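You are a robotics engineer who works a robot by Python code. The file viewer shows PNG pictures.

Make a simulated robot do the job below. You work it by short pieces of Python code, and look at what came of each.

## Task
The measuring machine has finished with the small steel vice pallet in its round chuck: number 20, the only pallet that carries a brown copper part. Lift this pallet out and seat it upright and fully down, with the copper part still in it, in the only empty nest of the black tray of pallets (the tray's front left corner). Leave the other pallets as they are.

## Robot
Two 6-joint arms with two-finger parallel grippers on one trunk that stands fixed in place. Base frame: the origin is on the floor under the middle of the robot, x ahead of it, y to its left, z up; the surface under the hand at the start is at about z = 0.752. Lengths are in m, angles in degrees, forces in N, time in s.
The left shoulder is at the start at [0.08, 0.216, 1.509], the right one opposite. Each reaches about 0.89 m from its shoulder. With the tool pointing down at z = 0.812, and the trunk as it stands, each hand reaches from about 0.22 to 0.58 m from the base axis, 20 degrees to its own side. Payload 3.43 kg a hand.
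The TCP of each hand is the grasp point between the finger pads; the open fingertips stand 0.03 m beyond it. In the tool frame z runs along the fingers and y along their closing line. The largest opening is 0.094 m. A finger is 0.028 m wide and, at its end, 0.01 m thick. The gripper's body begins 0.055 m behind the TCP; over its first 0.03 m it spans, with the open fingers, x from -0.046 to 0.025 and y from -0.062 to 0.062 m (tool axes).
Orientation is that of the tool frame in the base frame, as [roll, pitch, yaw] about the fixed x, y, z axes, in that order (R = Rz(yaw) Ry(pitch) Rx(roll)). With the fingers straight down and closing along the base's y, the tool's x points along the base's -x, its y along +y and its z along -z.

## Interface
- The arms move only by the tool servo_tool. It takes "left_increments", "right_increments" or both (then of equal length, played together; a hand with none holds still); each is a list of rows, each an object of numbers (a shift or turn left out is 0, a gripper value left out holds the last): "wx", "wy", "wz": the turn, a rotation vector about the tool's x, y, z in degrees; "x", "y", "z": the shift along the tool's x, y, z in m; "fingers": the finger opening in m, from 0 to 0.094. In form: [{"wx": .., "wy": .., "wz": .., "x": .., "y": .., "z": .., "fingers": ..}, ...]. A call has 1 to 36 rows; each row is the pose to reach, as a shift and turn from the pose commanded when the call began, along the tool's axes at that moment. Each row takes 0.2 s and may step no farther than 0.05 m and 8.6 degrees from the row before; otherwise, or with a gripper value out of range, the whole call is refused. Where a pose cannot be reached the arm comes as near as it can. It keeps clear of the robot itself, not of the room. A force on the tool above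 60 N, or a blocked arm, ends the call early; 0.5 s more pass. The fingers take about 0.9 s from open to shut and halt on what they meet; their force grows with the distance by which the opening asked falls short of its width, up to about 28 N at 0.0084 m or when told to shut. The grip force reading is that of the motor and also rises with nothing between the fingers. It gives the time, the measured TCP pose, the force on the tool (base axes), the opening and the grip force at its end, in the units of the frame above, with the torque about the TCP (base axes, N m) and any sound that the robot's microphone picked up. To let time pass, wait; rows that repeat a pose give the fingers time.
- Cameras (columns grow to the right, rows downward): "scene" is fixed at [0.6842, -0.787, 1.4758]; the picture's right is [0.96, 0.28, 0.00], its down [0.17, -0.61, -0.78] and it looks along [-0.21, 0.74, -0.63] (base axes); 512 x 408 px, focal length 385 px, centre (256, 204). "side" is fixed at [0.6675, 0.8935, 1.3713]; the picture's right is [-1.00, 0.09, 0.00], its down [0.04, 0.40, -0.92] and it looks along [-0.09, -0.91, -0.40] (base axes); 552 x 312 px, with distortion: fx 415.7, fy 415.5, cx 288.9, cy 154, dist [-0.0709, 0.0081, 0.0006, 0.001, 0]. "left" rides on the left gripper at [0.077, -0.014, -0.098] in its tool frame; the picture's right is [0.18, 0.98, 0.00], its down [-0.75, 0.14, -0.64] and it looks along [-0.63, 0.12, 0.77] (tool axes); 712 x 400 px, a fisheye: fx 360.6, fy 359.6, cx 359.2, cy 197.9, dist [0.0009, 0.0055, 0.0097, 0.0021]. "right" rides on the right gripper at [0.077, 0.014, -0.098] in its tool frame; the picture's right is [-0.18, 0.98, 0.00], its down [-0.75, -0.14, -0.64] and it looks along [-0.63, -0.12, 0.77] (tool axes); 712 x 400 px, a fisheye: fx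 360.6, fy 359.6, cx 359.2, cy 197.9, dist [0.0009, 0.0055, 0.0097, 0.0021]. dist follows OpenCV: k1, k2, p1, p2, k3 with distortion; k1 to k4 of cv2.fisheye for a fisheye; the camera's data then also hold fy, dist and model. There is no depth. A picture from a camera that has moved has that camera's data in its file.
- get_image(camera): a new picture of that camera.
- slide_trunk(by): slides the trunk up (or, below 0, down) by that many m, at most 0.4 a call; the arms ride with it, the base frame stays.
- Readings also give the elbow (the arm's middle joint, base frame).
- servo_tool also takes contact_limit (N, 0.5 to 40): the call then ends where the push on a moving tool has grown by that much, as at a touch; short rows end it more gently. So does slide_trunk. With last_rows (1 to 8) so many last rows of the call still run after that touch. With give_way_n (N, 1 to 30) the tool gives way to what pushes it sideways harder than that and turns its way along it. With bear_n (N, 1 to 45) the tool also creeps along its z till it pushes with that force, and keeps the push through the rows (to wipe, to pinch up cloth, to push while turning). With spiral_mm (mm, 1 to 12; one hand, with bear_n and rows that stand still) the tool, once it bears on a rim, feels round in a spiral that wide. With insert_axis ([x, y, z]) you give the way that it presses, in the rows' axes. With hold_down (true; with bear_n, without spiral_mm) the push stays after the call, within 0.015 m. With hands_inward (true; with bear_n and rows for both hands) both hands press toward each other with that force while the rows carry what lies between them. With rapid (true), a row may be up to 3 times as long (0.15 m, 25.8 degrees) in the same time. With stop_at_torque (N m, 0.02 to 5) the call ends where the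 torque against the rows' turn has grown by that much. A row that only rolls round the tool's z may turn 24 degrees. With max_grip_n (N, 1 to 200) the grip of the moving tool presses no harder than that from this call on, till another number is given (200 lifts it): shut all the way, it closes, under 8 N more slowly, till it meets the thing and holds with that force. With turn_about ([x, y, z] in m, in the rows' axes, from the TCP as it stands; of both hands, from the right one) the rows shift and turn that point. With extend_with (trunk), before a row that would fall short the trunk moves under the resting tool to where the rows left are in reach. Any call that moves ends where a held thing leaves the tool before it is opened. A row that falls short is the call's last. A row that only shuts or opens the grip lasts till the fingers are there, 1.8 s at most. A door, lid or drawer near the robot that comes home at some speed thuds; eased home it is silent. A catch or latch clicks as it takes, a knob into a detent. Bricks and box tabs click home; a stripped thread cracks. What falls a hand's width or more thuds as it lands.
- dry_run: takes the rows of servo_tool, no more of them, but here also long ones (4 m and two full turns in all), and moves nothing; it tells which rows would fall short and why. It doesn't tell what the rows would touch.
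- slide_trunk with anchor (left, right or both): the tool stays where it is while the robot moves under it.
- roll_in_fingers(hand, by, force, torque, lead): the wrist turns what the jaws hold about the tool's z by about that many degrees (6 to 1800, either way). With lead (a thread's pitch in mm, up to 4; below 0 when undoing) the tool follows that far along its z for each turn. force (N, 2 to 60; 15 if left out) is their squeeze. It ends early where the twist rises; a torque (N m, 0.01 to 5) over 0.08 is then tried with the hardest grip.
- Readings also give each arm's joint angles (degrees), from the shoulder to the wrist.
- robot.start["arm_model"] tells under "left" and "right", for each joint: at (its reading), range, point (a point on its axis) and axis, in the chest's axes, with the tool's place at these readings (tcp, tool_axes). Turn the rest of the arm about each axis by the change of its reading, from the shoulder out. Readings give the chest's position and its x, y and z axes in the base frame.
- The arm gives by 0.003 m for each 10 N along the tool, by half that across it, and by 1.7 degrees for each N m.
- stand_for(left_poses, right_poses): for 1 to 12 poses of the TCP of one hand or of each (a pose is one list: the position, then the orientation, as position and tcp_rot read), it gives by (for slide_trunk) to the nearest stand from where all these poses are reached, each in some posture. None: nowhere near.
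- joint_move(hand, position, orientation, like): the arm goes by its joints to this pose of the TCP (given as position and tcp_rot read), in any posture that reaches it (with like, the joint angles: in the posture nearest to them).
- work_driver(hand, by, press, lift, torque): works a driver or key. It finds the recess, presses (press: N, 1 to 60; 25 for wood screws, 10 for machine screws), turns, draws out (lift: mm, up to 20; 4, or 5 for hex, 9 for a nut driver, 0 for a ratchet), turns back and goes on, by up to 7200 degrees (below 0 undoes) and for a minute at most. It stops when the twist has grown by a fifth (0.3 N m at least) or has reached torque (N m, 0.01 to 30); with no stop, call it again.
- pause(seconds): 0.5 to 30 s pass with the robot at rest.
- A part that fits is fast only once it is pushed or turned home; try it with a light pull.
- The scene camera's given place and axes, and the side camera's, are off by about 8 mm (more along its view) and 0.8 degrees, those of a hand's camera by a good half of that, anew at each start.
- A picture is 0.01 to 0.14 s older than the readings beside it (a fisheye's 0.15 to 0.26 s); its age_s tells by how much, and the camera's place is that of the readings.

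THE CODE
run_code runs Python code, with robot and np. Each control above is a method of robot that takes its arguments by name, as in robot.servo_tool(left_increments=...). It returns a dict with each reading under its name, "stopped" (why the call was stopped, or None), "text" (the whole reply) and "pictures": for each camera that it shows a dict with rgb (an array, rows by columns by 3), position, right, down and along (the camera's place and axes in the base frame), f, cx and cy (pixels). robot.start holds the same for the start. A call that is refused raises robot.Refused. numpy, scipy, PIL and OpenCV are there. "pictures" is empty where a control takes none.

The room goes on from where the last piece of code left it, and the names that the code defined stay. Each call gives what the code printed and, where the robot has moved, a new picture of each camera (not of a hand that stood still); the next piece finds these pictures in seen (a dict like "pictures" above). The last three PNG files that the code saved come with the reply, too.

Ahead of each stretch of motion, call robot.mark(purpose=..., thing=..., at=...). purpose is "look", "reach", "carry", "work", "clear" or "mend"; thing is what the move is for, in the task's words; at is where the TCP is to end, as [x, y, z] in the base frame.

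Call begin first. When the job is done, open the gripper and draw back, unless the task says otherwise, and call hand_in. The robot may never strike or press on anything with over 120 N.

Request:
begin()

```text
The code runs in /workdir/runs/start0.
time: 0.0
left_position: [0.5156, 0.4884, 1.0776]
left_tcp_rot: [-180.0, -0.1, -179.9]
left_wrist_force: [0.2, -0.2, 0.0]
left_torque: [-0.05, 0.03, 0.01]
left_opening: 0.0939
left_grip_force: 0.1
left_joint angles: [32.1, 28.1, 0.0, 82.3, 0.0, -110.4, -32.1]
left_elbow: [0.2502, 0.3257, 1.205]
right_position: [0.5133, -0.3784, 1.0774]
right_tcp_rot: [179.9, 0.1, 180.0]
right_wrist_force: [0.1, -0.1, -0.3]
right_torque: [0.04, -0.04, -0.01]
right_opening: 0.094
right_grip_force: 0.1
right_joint angles: [20.8, 20.1, 0.0, 95.1, 0.0, -115.2, -20.7]
right_elbow: [0.2273, -0.2715, 1.1805]
trunk travel left (down, up): [-0.84, 0.0]
chest position: [0.0003, 0.0001, 1.5085]
chest axes: [[1.0, 0.0, -0.0003], [0.0, 1.0, 0.0], [0.0003, 0.0, 1.0]]
at 0 s; pictures: scene, right, left, side
```

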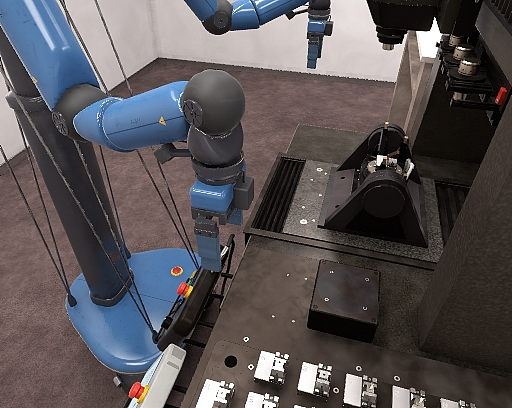

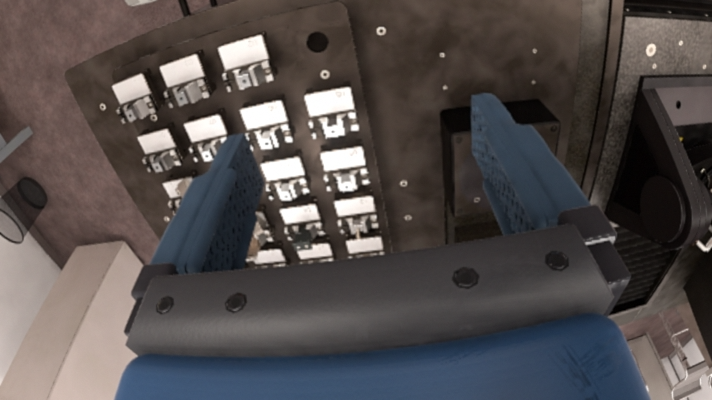

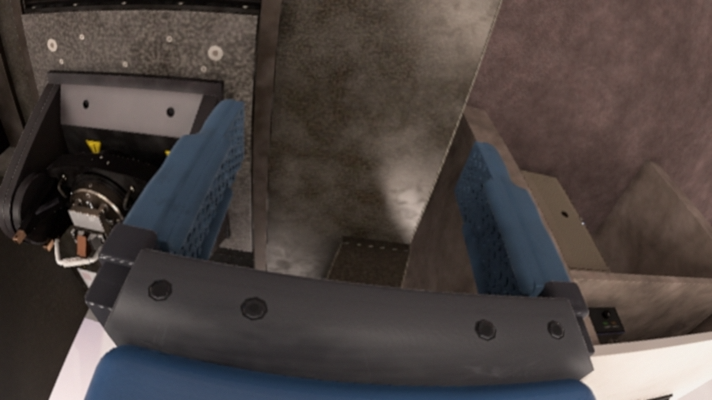

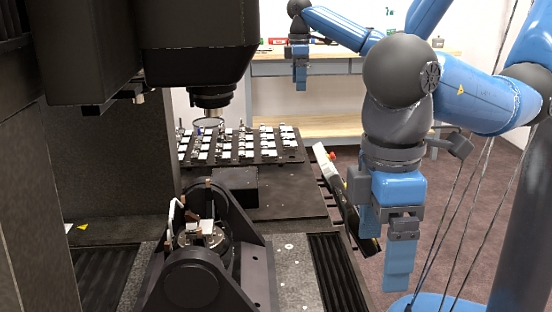

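```python
from PIL import Image
import cv2, json
S=robot.start
print(S.keys())
P=S['pictures']
for k,v in P.items():
    print(k,{a:(b if a!='rgb' else b.shape) for a,b in v.items()})
print(S['arm_model'])
def crop(p,box,s,name,gamma=1.0):
    im=p['rgb'] if isinstance(p,dict) else p
    x0,y0,x1,y1=box
    c=im[y0:y1,x0:x1]
    c=cv2.resize(c,None,fx=s,fy=s,interpolation=cv2.INTER_CUBIC)
    if gamma!=1: c=(255*(c/255.)**gamma).astype(np.uint8)
    Image.fromarray(c).save(name)
crop(P['scene'],(300,90,460,260),6,'a.png',0.7)
crop(P['side'],(130,80,330,312),5,'b.png',0.7)
crop(P['left'],(0,120,180,300),6,'c.png',0.7)
```

```text
dict_keys(['stopped', 'text', 'time', 'left_position', 'left_tcp_rot', 'left_wrist_force', 'left_torque', 'left_opening', 'left_grip_force', 'left_joint angles', 'left_elbow', 'right_position', 'right_tcp_rot', 'right_wrist_force', 'right_torque', 'right_opening', 'right_grip_force', 'right_joint angles', 'right_elbow', 'trunk travel left (down, up)', 'chest position', 'chest axes', 'pictures', 'arm_model'])
scene {'position': array([ 0.6842, -0.787 ,  1.4758]), 'right': array([0.9612, 0.276 , 0.    ]), 'down': array([ 0.1744, -0.6074, -0.775 ]), 'along': array([-0.2139,  0.7449, -0.632 ]), 'f': 385.2, 'cx': 256.0, 'cy': 204.0, 'age_s': 0.053, 'rgb': (408, 512, 3)}
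right {'position': array([ 0.435 , -0.3657,  1.1752]), 'right': array([ 0.1843,  0.9829, -0.0016]), 'down': array([ 0.7533, -0.1403,  0.6427]), 'along': array([ 0.6314, -0.1197, -0.7662]), 'f': 360.6, 'cx': 359.2, 'cy': 197.9, 'fy': 359.6, 'dist': array([0.0009, 0.0055, 0.0097, 0.0021]), 'model': 'fisheye', 'age_s': 0.236, 'rgb': (400, 712, 3)}
left {'position': array([0.4375, 0.4745, 1.1751]), 'right': array([-1.847e-01,  9.828e-01,  4.000e-04]), 'down': array([0.7543, 0.1415, 0.6411]), 'along': array([ 0.6301,  0.1187, -0.7674]), 'f': 360.6, 'cx': 359.2, 'cy': 197.9, 'fy': 359.6, 'dist': array([0.0009, 0.0055, 0.0097, 0.0021]), 'model': 'fisheye', 'age_s': 0.165, 'rgb': (400, 712, 3)}
side {'position': array([0.6675, 0.8935, 1.3713]), 'right': array([-0.9957,  0.0929,  0.    ]), 'down': array([ 0.0371,  0.3972, -0.917 ]), 'along': array([-0.0852, -0.913 , -0.3989]), 'f': 415.7, 'cx': 288.9, 'cy': 154.0, 'fy': 415.5, 'dist': array([-0.0709,  0.0081,  0.0006,  0.001 ,  0.    ]), 'model': 'radial', 'age_s': 0.038, 'rgb': (312, 552, 3)}
{'left': {'at': [32.07, 28.1, 0.0, 82.33, 0.0, -110.43, -32.07], 'range': [[-107.0, 107.0], [-66.0, 124.0], [0.0, 0.0], [2.0, 147.0], [-164.0, 164.0], [-115.0, 115.0], [-172.0, 172.0]], 'point': [[0.0796, 0.2156, 0.1021], [0.0796, 0.2156, 0.0002], [0.123, 0.2428, -0.0957], [0.252, 0.3236, -0.302], [0.3437, 0.381, -0.3012], [0.5151, 0.4885, -0.2257], [0.5151, 0.4885, -0.2957]], 'axis': [[-0.0003, 0.0, 1.0], [0.531, -0.8474, 0.0001], [0.0, 0.0, 0.0], [0.531, -0.8474, 0.0001], [-0.7939, -0.4976, -0.3493], [0.531, -0.8473, 0.0001], [-0.0003, -0.0001, 1.0]], 'slides': [False, False, False, False, False, False, False], 'tcp': [0.5152, 0.4885, -0.4307], 'tool_axes': [[-1.0, -0.0001, -0.0003], [-0.0001, 1.0, 0.0001], [0.0003, 0.0001, -1.0]]}, 'right':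 {'at': [20.75, 20.15, 0.0, 95.1, 0.01, -115.17, -20.73], 'range': [[-107.0, 107.0], [-66.0, 124.0], [0.0, 0.0], [2.0, 147.0], [-164.0, 164.0], [-115.0, 115.0], [-172.0, 172.0]], 'point': [[0.0796, -0.2157, 0.1021], [0.0796, -0.2157, 0.0002], [0.1147, -0.2289, -0.1018], [0.2289, -0.2722, -0.3273], [0.3296, -0.3104, -0.3173], [0.5123, -0.3796, -0.2252], [0.5124, -0.3796, -0.2952]], 'axis': [[0.0003, 0.0, -1.0], [-0.3543, -0.9351, -0.0001], [0.0, 0.0, 0.0], [-0.3543, -0.9351, -0.0001], [0.8457, -0.3205, 0.4268], [-0.3542, -0.9352, -0.0003], [0.0017, -0.0003, -1.0]], 'slides': [False, False, False, False, False, False, False], 'tcp': [0.5126, -0.3796, -0.4302], 'tool_axes': [[-1.0, 0.0003, -0.0017], [0.0003, 1.0, -0.0003], [0.0017, -0.0003, -1.0]]}}
at 0 s; pictures: a.png, b.png, c.png
```

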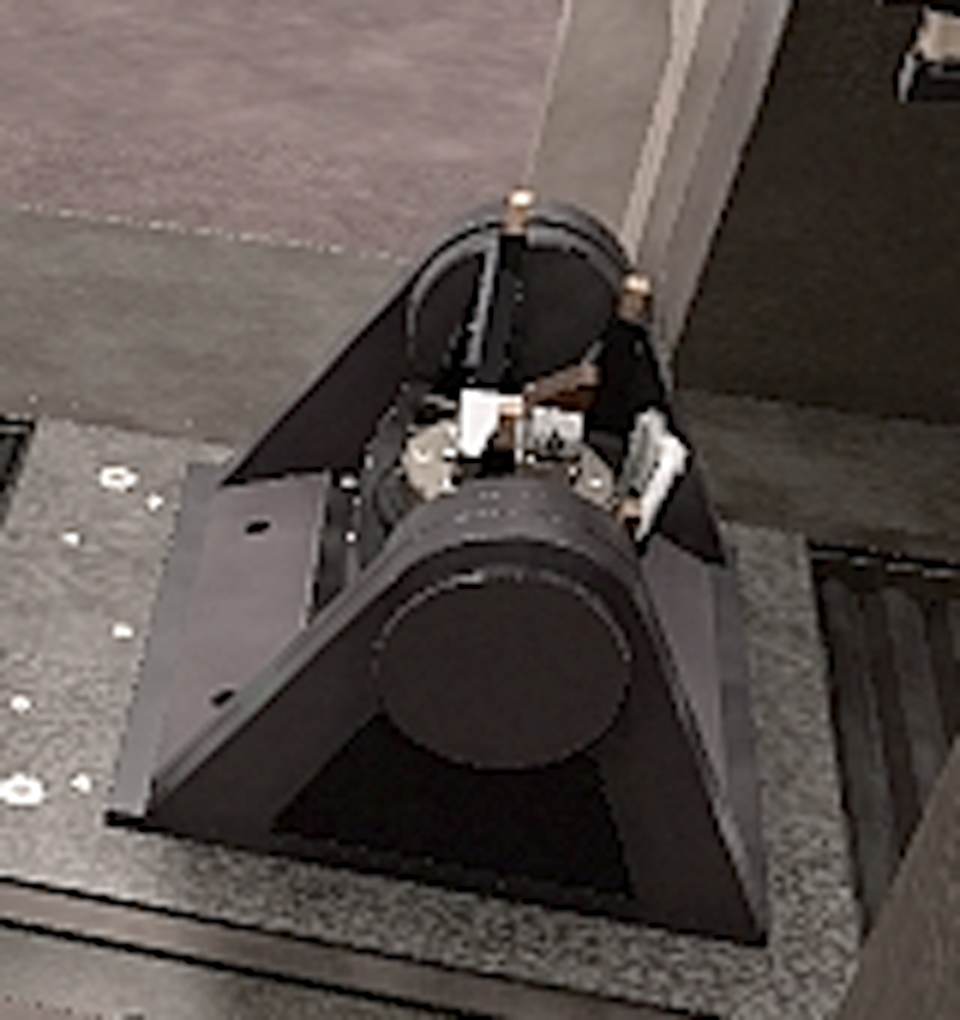

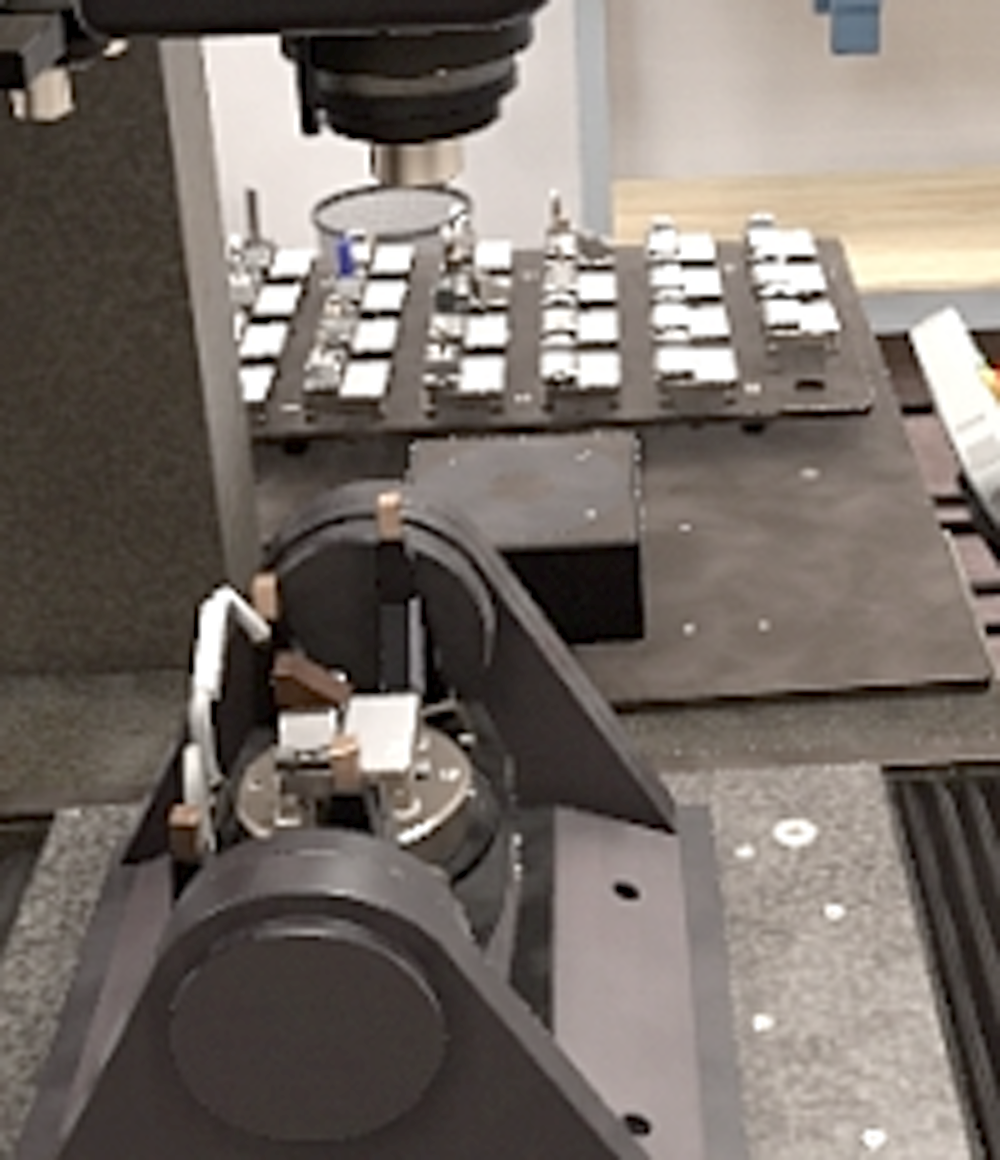

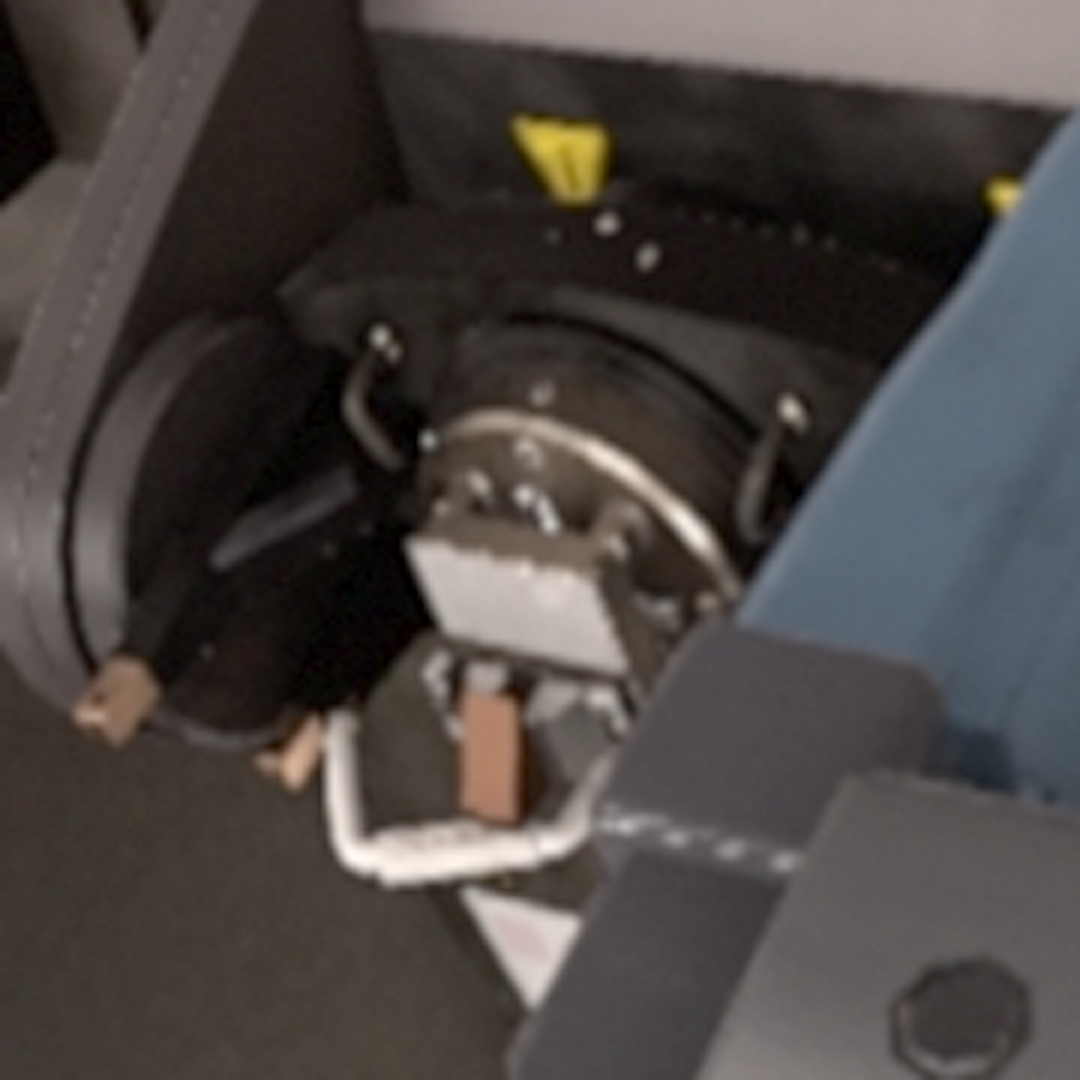

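```python
crop(P['scene'],(190,320,400,408),6,'a.png',0.7)
crop(P['right'],(200,10,400,200),6,'b.png',0.8)
crop(P['right'],(0,0,712,400),2,'c.png',0.7)
def ray(p,u,v):
    K=np.array([[p['f'],0,p['cx']],[0,p.get('fy',p['f']),p['cy']],[0,0,1]])
    pt=np.array([[[u,v]]],float)
    m=p.get('model')
    if m=='fisheye':
        x,y=cv2.fisheye.undistortPoints(pt,K,np.array(p['dist'],float))[0,0]
    elif m=='radial':
        x,y=cv2.undistortPoints(pt,K,np.array(p['dist'],float))[0,0]
    else:
        x,y=(u-p['cx'])/p['f'],(v-p['cy'])/p['f']
    d=x*np.array(p['right'])+y*np.array(p['down'])+np.array(p['along'])
    return np.array(p['position'],float),d/np.linalg.norm(d)
def proj(p,X):
    X=np.atleast_2d(np.array(X,float))-p['position']
    c=np.stack([X@p['right'],X@p['down'],X@p['along']],1)
    K=np.array([[p['f'],0,p['cx']],[0,p.get('fy',p['f']),p['cy']],[0,0,1]])
    m=p.get('model')
    if m=='fisheye':
        r=np.hypot(c[:,0],c[:,1]); th=np.arctan2(r,c[:,2]); k=p['dist']
        td=th*(1+k[0]*th**2+k[1]*th**4+k[2]*th**6+k[3]*th**8)
        return np.stack([K[0,0]*td*c[:,0]/r+K[0,2],K[1,1]*td*c[:,1]/r+K[1,2]],1)
    d=np.array(p['dist'],float) if m=='radial' else np.zeros(5)
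    return cv2.projectPoints(c,np.zeros(3),np.zeros(3),K,d)[0][:,0]
def tri(obs):
    A=np.zeros((3,3));b=np.zeros(3);rs=[]
    for p,u,v in obs:
        o,d=ray(p,u,v);M=np.eye(3)-np.outer(d,d);A+=M;b+=M@o;rs.append((o,M))
    X=np.linalg.solve(A,b)
    return X.round(4),[round(float(np.linalg.norm(M@(X-o))),4) for o,M in rs]
def onz(p,u,v,z):
    o,d=ray(p,u,v);return (o+d*(z-o[2])/d[2]).round(4)
def uc(box,s,x,y): return (box[0]+(x+.5)/s-.5, box[1]+(y+.5)/s-.5)
print('hole',tri([(P['scene'],230.5,361.5),(P['right'],317,41.5),(P['side'],*uc((130,80),5,810,384))]))
print('copper top far',tri([(P['scene'],*uc((300,90),6,590,372)),(P['left'],*uc((0,120),6,492,815)),(P['side'],*uc((130,80),5,285,660))]))
print('white centre',tri([(P['scene'],*uc((300,90),6,485,422)),(P['left'],*uc((0,120),6,520,605)),(P['side'],*uc((130,80),5,380,732))]))
print('post -y',tri([(P['scene'],*uc((300,90),6,520,200)),(P['left'],*uc((0,120),6,98,715)),(P['side'],*uc((130,80),5,390,498))]))
print('post +y',tri([(P['scene'],*uc((300,90),6,510,405)),(P['side'],*uc((130,80),5,345,745))]))
print('post back -y',tri([(P['scene'],*uc((300,90),6,637,285)),(P['left'],*uc((0,120),6,280,772)),(P['side'],*uc((130,80),5,265,580))]))
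print('lens',tri([(P['scene'],387.5,47),(P['side'],*uc((130,80),5,420,180))]))
```

```text
hole (array([ 0.5324, -0.4342,  0.7796]), [0.0017, 0.0032, 0.0025])
copper top far (array([0.804 , 0.1668, 0.9347]), [0.0006, 0.0023, 0.002])
white centre (array([0.7676, 0.1699, 0.9011]), [0.0023, 0.001, 0.0027])
post -y (array([0.7464, 0.1438, 1.0017]), [0.0225, 0.03, 0.0147])
post +y (array([0.7789, 0.1822, 0.9046]), [0.0036, 0.0036])
post back -y (array([0.8   , 0.1434, 0.9684]), [0.0242, 0.0312, 0.0145])
lens (array([0.7266, 0.2694, 1.1686]), [0.0005, 0.0005])
at 0 s; pictures: a.png, b.png, c.png
```

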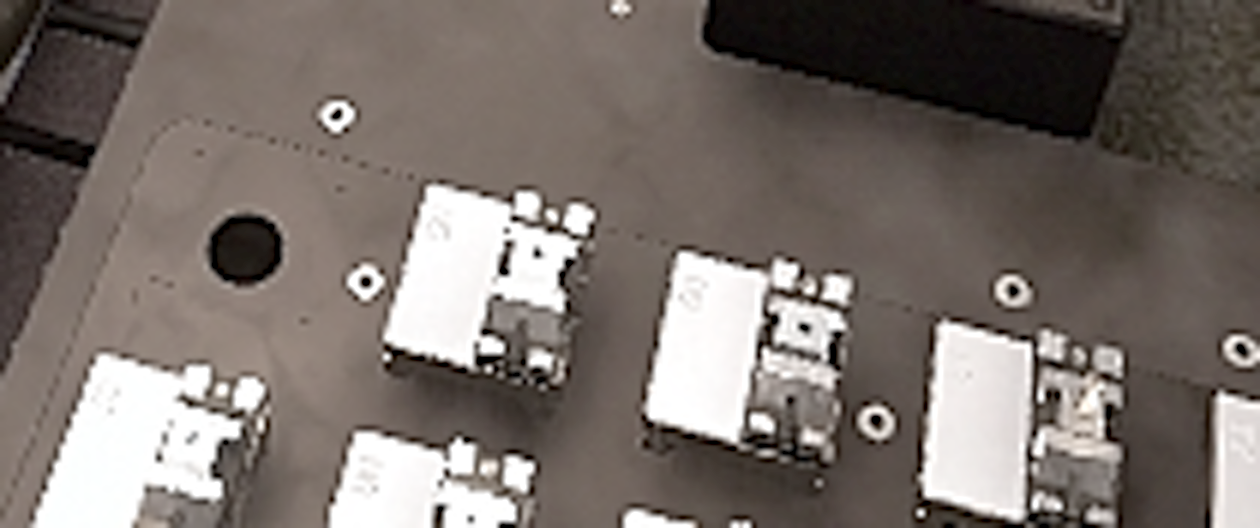

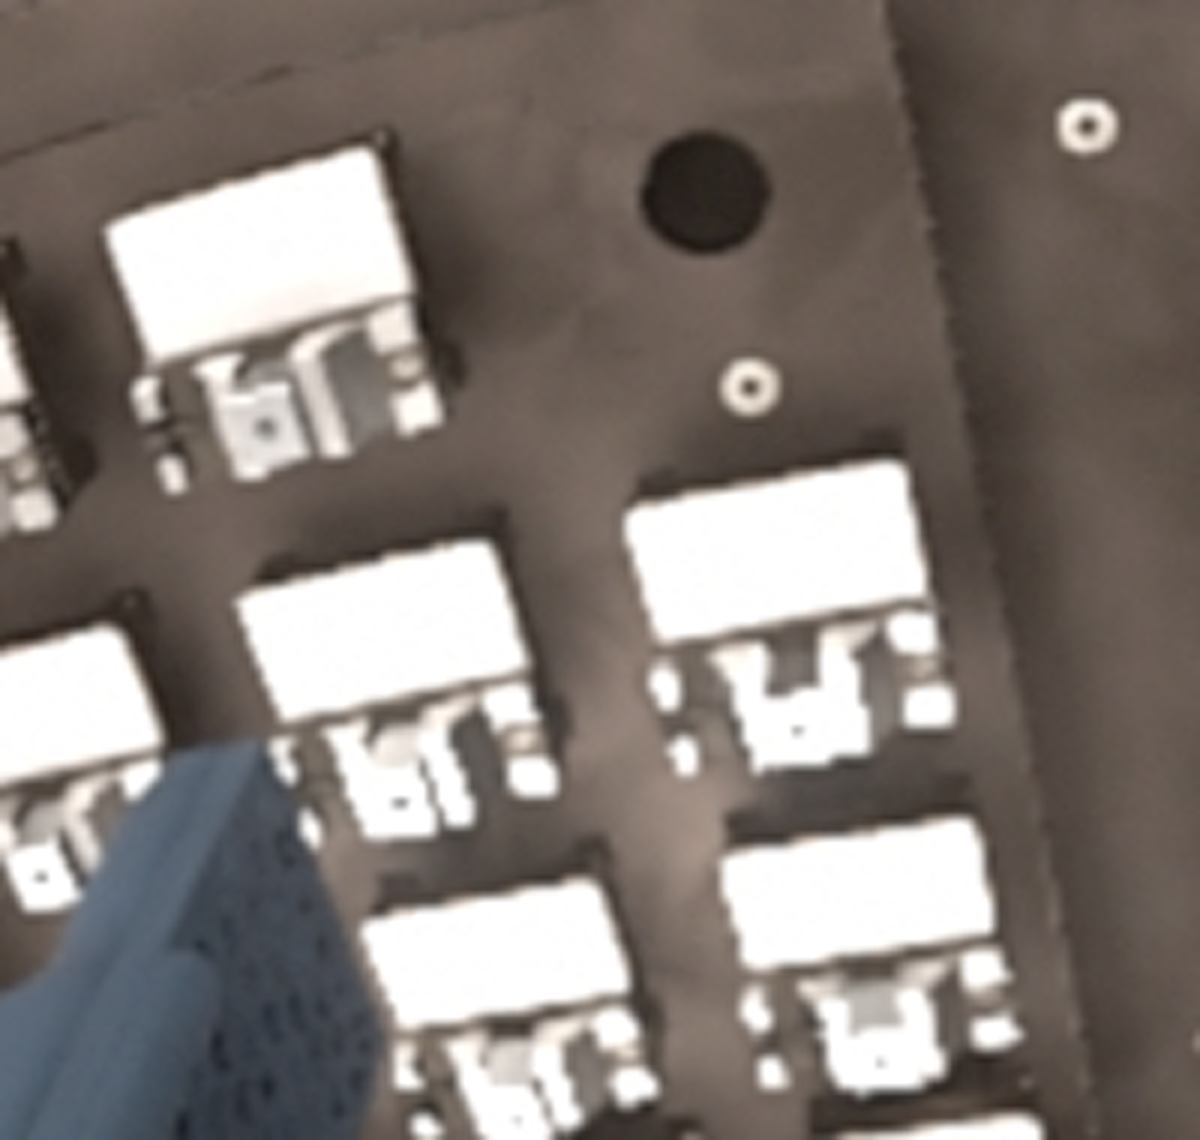

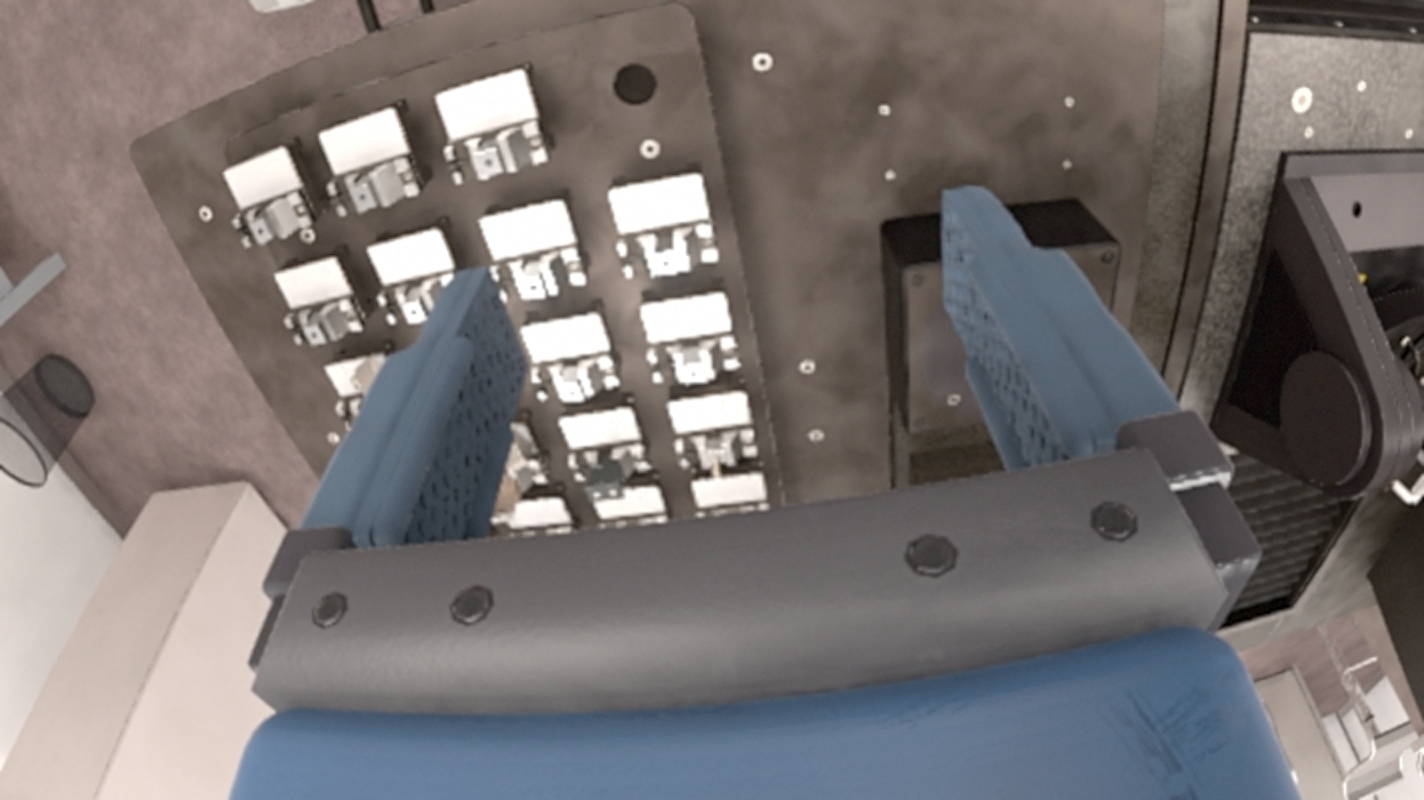

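```python
def avg(cam,n=8):
    ims=[]
    for i in range(n):
        r=robot.get_image(camera=cam)
        p=r['pictures'][cam]; ims.append(p['rgb'].astype(float))
    q=dict(p); q['rgb']=np.mean(ims,0).round().astype(np.uint8); q['sd']=float(np.std(ims,0).mean())
    return q
A0={c:avg(c) for c in ['scene','side','left','right']}
print({c:A0[c]['sd'] for c in A0})
crop(A0['scene'],(0,0,512,408),3,'a.png',0.6)
crop(A0['side'],(0,0,552,312),3,'b.png',0.6)
crop(A0['left'],(0,0,712,400),2,'c.png',0.6)
```

```text
{'scene': 0.6855609627607364, 'side': 0.7185543310264966, 'left': 3.927527928767316, 'right': 1.6199756056387804}
at 0 s; pictures: a.png, b.png, c.png
```

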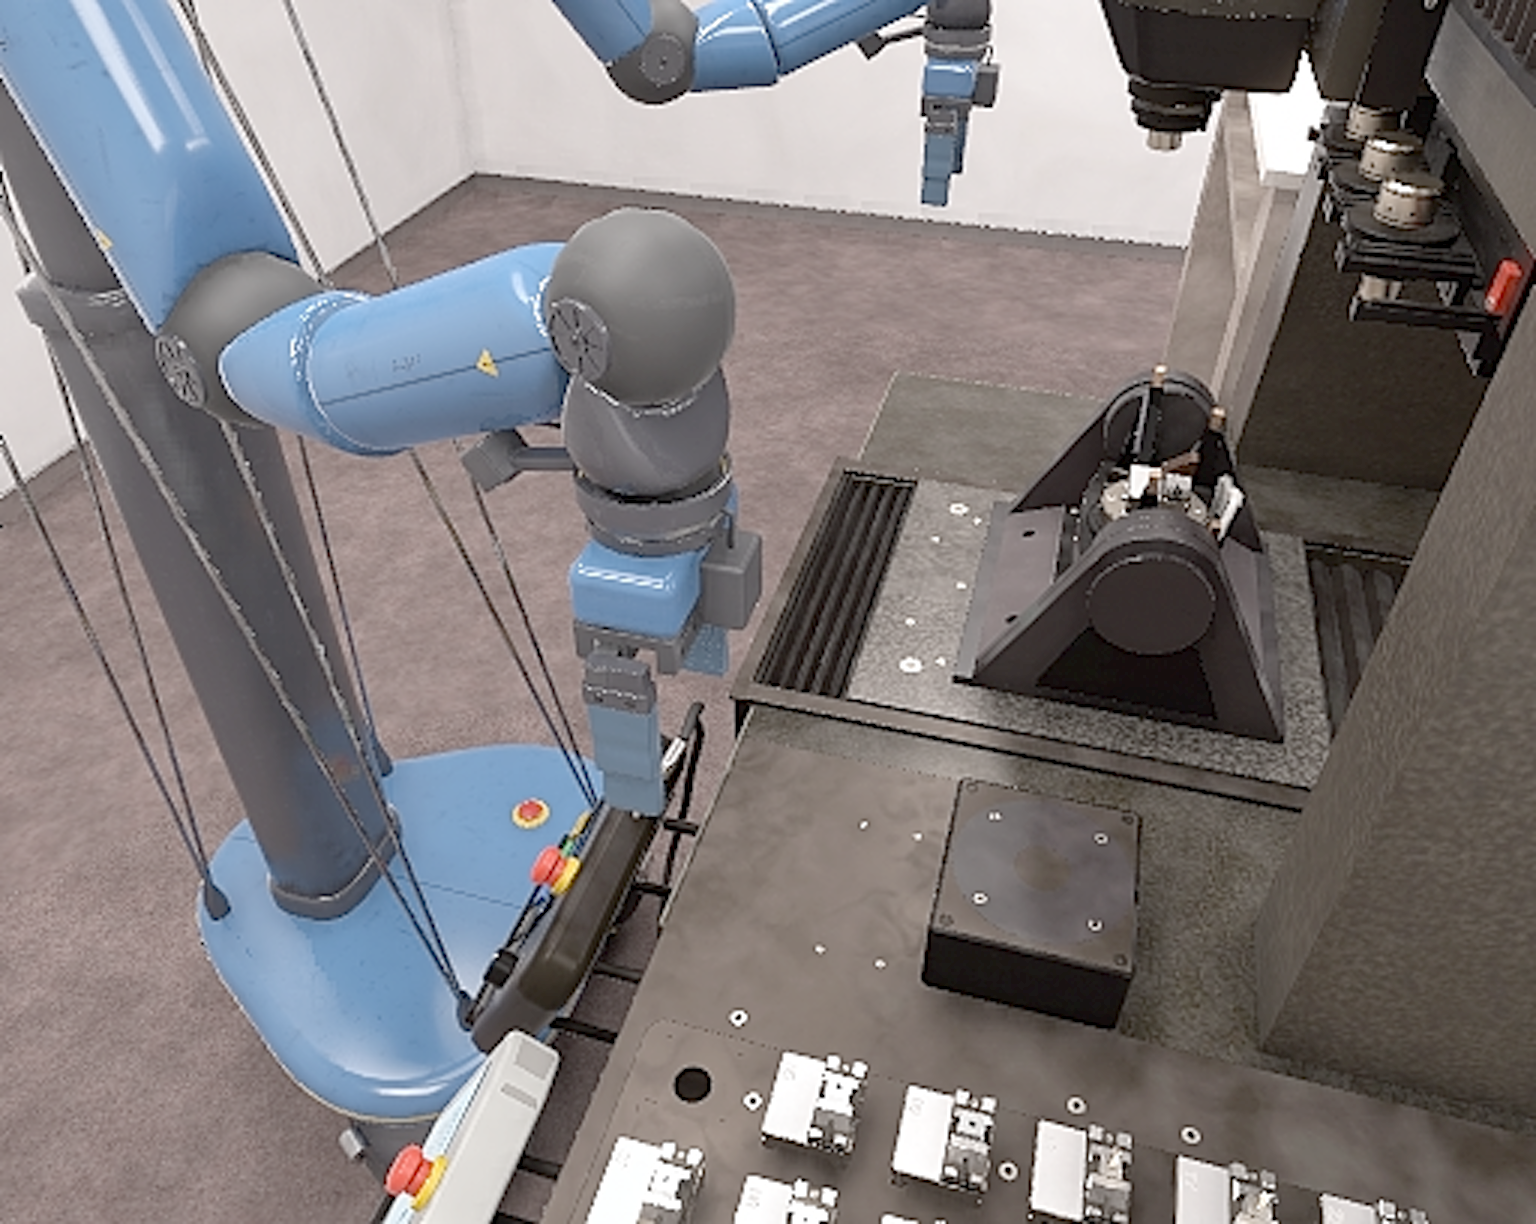

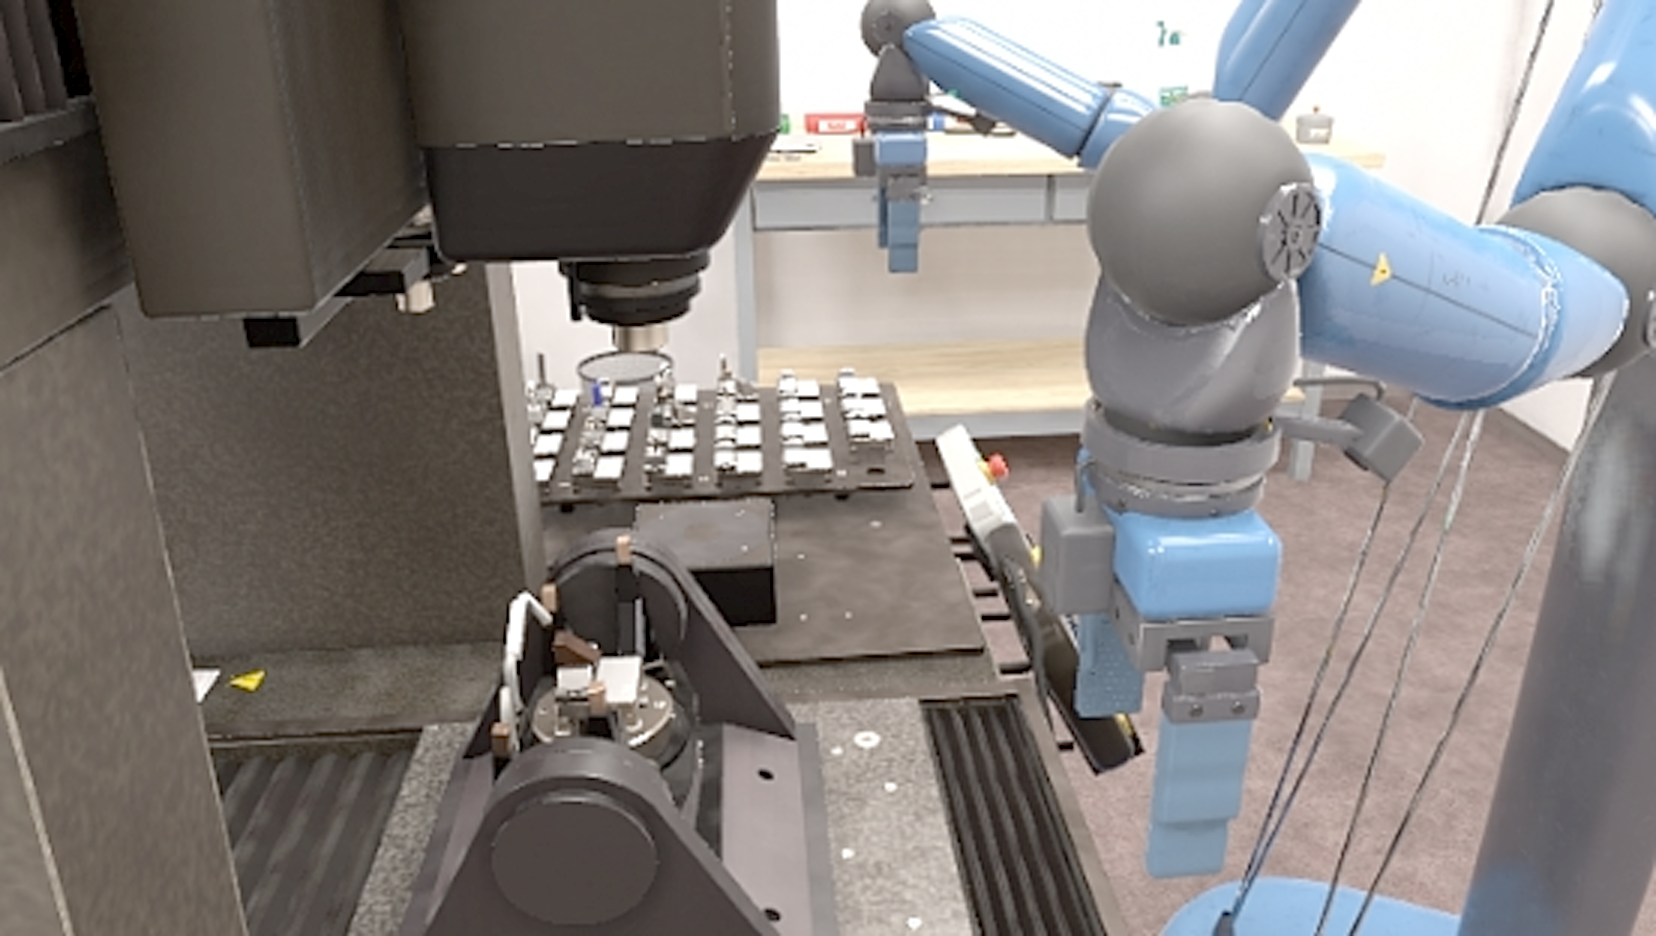

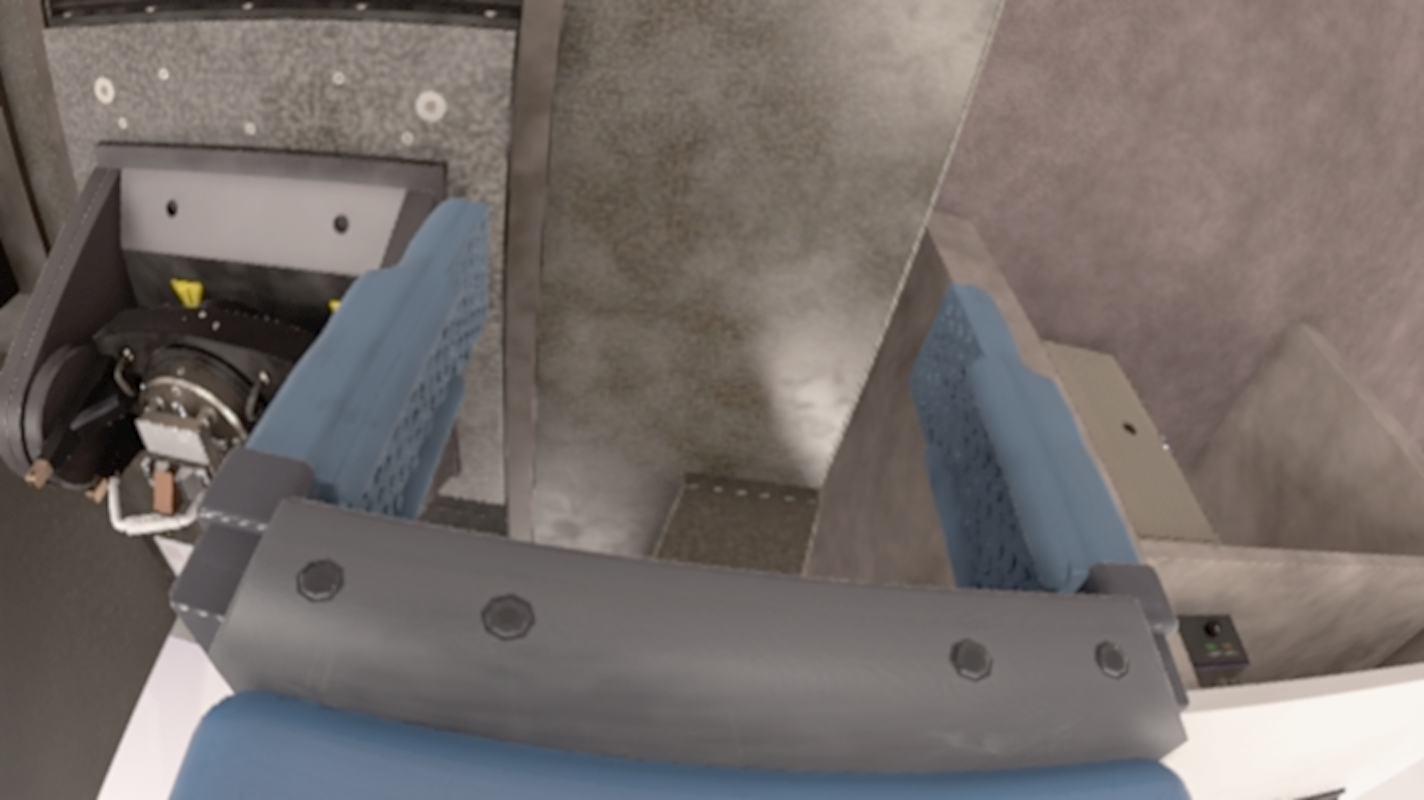

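```python
from scipy.optimize import least_squares
from scipy.spatial.transform import Rotation as Rot
raw={'scene':(3,{'b1':(910,665),'b2':(958,510),'s1':(941,661),'s2':(910,622),'s3':(961,585),'s4':(936,539),'s5':(977,521),'t0':(739,1017),'t1':(864,824),'t2':(918,836),'t3':(819,948),'t4':(880,963),'t5':(1076,1105),'t6':(1191,1135),'r1':(752,1100),'r2':(1007,1170),'hole':(692.5,1084.5)}),
'left':(2,{'b1':(104,90),'b2':(430,105),'s1':(123,123),'s2':(164,74),'s3':(250,129),'s4':(338,78),'s5':(407,137)}),
'side':(3,{'b1':(866,739),'s1':(837,750),'s2':(890,786),'s3':(847,853),'s4':(914,922),'t0':(875,523),'t1':(848,614),'t2':(803,617),'t4':(801,556),'hole':(876,470),'r1':(841,472),'r2':(703,478)}),
'right':(2,{'b1':(1301,99),'s1':(1309,132),'s2':(1361,86),'s3':(1409,133),'t0':(762,61),'t1':(1069,101),'t2':(1067,164),'t3':(884,109),'t4':(890,175),'t5':(807,367),'t6':(815,435),'r1':(649,148),'hole':(635,83.7)})}
def cen(p,u,v,r=3,sign=1):
    g=p['rgb'].astype(float).mean(2)*sign
    for it in range(3):
        y,x=np.mgrid[0:g.shape[0],0:g.shape[1]]
        d=np.hypot(x-u,y-v)
        bg=np.median(g[(d>r)&(d<r+2)])
        m=d<=r
        w=np.clip(g[m]-bg,0,None); w=np.clip(w-0.25*w.max(),0,0.5*w.max())
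        u,v=(w*x[m]).sum()/w.sum(),(w*y[m]).sum()/w.sum()
    return u,v
OBS=[]
for c,(s,d) in raw.items():
    for n,(x,y) in d.items():
        u,v=uc((0,0),s,x,y)
        r=3
        if n[0]=='b': r=9 if c in('left','right') else 5
        if n in('t0','t5','t6','r1','r2'): r=6 if c=='right' else 4
        if n=='hole': r={'right':13,'scene':8,'side':4}[c]
        if n[0]=='s' and c=='left': r=4
        u2,v2=cen(A0[c],u,v,r,-1 if n=='hole' else 1)
        if np.hypot(u2-u,v2-v)>0.8: print('far',c,n,u2-u,v2-v); u2,v2=u,v
        OBS.append((c,A0[c],n,u2,v2))
def corr(p,e):
    R=np.stack([p['right'],p['down'],p['along']],1)
    U,_,V=np.linalg.svd(R);R=U@V
    q=dict(p);q['position']=np.array(p['position'])+R@e[:3]
    R=R@Rot.from_rotvec(e[3:]).as_matrix()
    q['right'],q['down'],q['along']=R.T
    return q
cams=['scene','side','left','right']
def BA(OBS,extra=None,verbose=True):
    names=sorted({o[2] for o in OBS})
    X0=np.array([tri([(o[1],o[3],o[4]) for o in OBS if o[2]==n])[0] for n in names])
    def res(x):
        E={c:x[6*i:6*i+6] for i,c in enumerate(cams)};X=dict(zip(names,x[24:].reshape(-1,3)))
        r=[];cache={}
        for c,p,n,u,v in OBS:
            if id(p) not in cache: cache[id(p)]=corr(p,E[c])
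            r+=list((proj(cache[id(p)],X[n])[0]-[u,v])/0.35)
        for c in cams:
            k=1 if c in('scene','side') else 0.55
            r+=list(E[c][:3]/(k*np.array([0.005,0.005,0.008])))+list(E[c][3:]/(k*np.radians(0.5)))
        for grp in (['b1','b2','s1','s2','s3','s4','s5'],['t0','t1','t2','t3','t4','t5','t6'],['r1','r2','hole']):
            z=np.array([X[g][2] for g in grp]); r+=list((z-z.mean())/0.0004)
        if extra: r+=extra(E,X)
        return np.array(r)
    s=least_squares(res,np.r_[np.zeros(24),X0.ravel()],x_scale=0.01,loss='soft_l1')
    x=s.x
    E={c:x[6*i:6*i+6] for i,c in enumerate(cams)};X=dict(zip(names,x[24:].reshape(-1,3)))
    if verbose:
        print('rms px',np.sqrt((s.fun[:2*len(OBS)]**2).mean())*0.35)
        for c in cams: print(c,(E[c][:3]*1000).round(1),np.degrees(E[c][3:]).round(2))
        for n in names: print(n,X[n].round(4))
    return E,X,s
E,X,s=BA(OBS)
C={c:corr(A0[c],E[c]) for c in cams}
def T(**kw):
    sc={'scene':3,'side':3,'left':2,'right':2}
    return tri([(C[c],*uc((0,0),sc[c],*xy)) for c,xy in kw.items()])
print('lens',T(scene=(1163,145),side=(640,347)))
print('post -y',T(scene=(1155,472),side=(624,539),left=(33,478)))
print('post +y',T(scene=(1160,370),side=(597,686)))
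print('post back -y',T(scene=(1213,526),side=(549,588),left=(93,497)))
print('post back +y',T(scene=(1218,412),side=(501,728)))
print('estop white',T(scene=(405,1168),side=(998,464)))
print('right cam body',T(scene=(492,461),side=(985,122)))
print('left cam body',T(scene=(872,45),side=(1382,436)))
print('left wrist',T(scene=(958,12),side=(1190,360)))
print('right wrist',T(scene=(642,305),side=(897,22)))
print('left finger tip -y',T(scene=(934,205),side=(1110,714)))
print('right finger tip +y',T(scene=(706,670),side=(904,271)))
print('blackbox top front +y',T(scene=(962,781),side=(775,567),right=(1119,243)))
print('trunnion base front -y',T(scene=(955,677),left=(98,145),right=(1283,154)))
```

```text
rms px 0.09023504030973749
scene [-1.4 -3.2  2.3] [0.06 0.11 0.09]
side [-1.   0.5  1. ] [-0.19  0.24  0.23]
left [0.2 0.2 2.5] [-0.07  0.13 -0.12]
right [-1.  -0.  -0.8] [0.2  0.56 0.  ]
b1 [0.5865 0.0427 0.7449]
b2 [0.59   0.3192 0.7449]
hole [ 0.53   -0.4291  0.7772]
r1 [ 0.5701 -0.4294  0.7772]
r2 [ 0.7304 -0.429   0.7771]
s1 [0.6128 0.0562 0.7449]
s2 [0.5744 0.1061 0.745 ]
s3 [0.6141 0.1791 0.7448]
s4 [0.575  0.2536 0.745 ]
s5 [0.6139 0.3027 0.7448]
t0 [ 0.538  -0.3569  0.7446]
t1 [ 0.5846 -0.1608  0.7446]
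t2 [ 0.6295 -0.1607  0.7446]
t3 [ 0.5793 -0.2864  0.7446]
t4 [ 0.6246 -0.2863  0.7447]
t5 [ 0.7706 -0.3573  0.7447]
t6 [ 0.8433 -0.3573  0.7446]
lens (array([0.726 , 0.2731, 1.1679]), [0.0004, 0.0004])
post -y (array([0.7649, 0.0881, 0.9627]), [0.0013, 0.0013, 0.0022])
post +y (array([0.7659, 0.2748, 0.964 ]), [0.0001, 0.0001])
post back -y (array([0.8226, 0.0849, 0.9235]), [0.0017, 0.0016, 0.0018])
post back +y (array([0.826 , 0.2668, 0.9326]), [0.0001, 0.0001])
estop white (array([ 0.366 , -0.5141,  0.7415]), [0.0008, 0.0008])
right cam body (array([ 0.4259, -0.3648,  1.1846]), [0.0009, 0.0009])
left cam body (array([0.4306, 0.4741, 1.1855]), [0.0038, 0.0038])
left wrist (array([0.5135, 0.4779, 1.2202]), [0.0045, 0.0045])
right wrist (array([ 0.514 , -0.3782,  1.2803]), [0.0006, 0.0006])
left finger tip -y (array([0.515 , 0.4376, 1.0405]), [0.0009, 0.0009])
right finger tip +y (array([ 0.5134, -0.3274,  1.0419]), [0.0018, 0.0018])
blackbox top front +y (array([ 0.6569, -0.1497,  0.8076]), [0.0014, 0.0022, 0.0015])
trunnion base front -y (array([0.6296, 0.0298, 0.7502]), [0.0014, 0.0002, 0.0013])
at 0 s; pictures: none, as the robot has not moved
```

```python
A0={c:avg(c,16) for c in ['scene','side','left','right']}
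C={c:corr(A0[c],E[c]) for c in cams}
crop(A0['scene'],(360,140,420,185),18,'a.png',0.9)
crop(A0['side'],(168,200,238,255),16,'b.png',0.9)
crop(A0['left'],(50,175,130,270),12,'c.png',0.7)
```

```text
at 0 s; pictures: a.png, b.png, c.png
```

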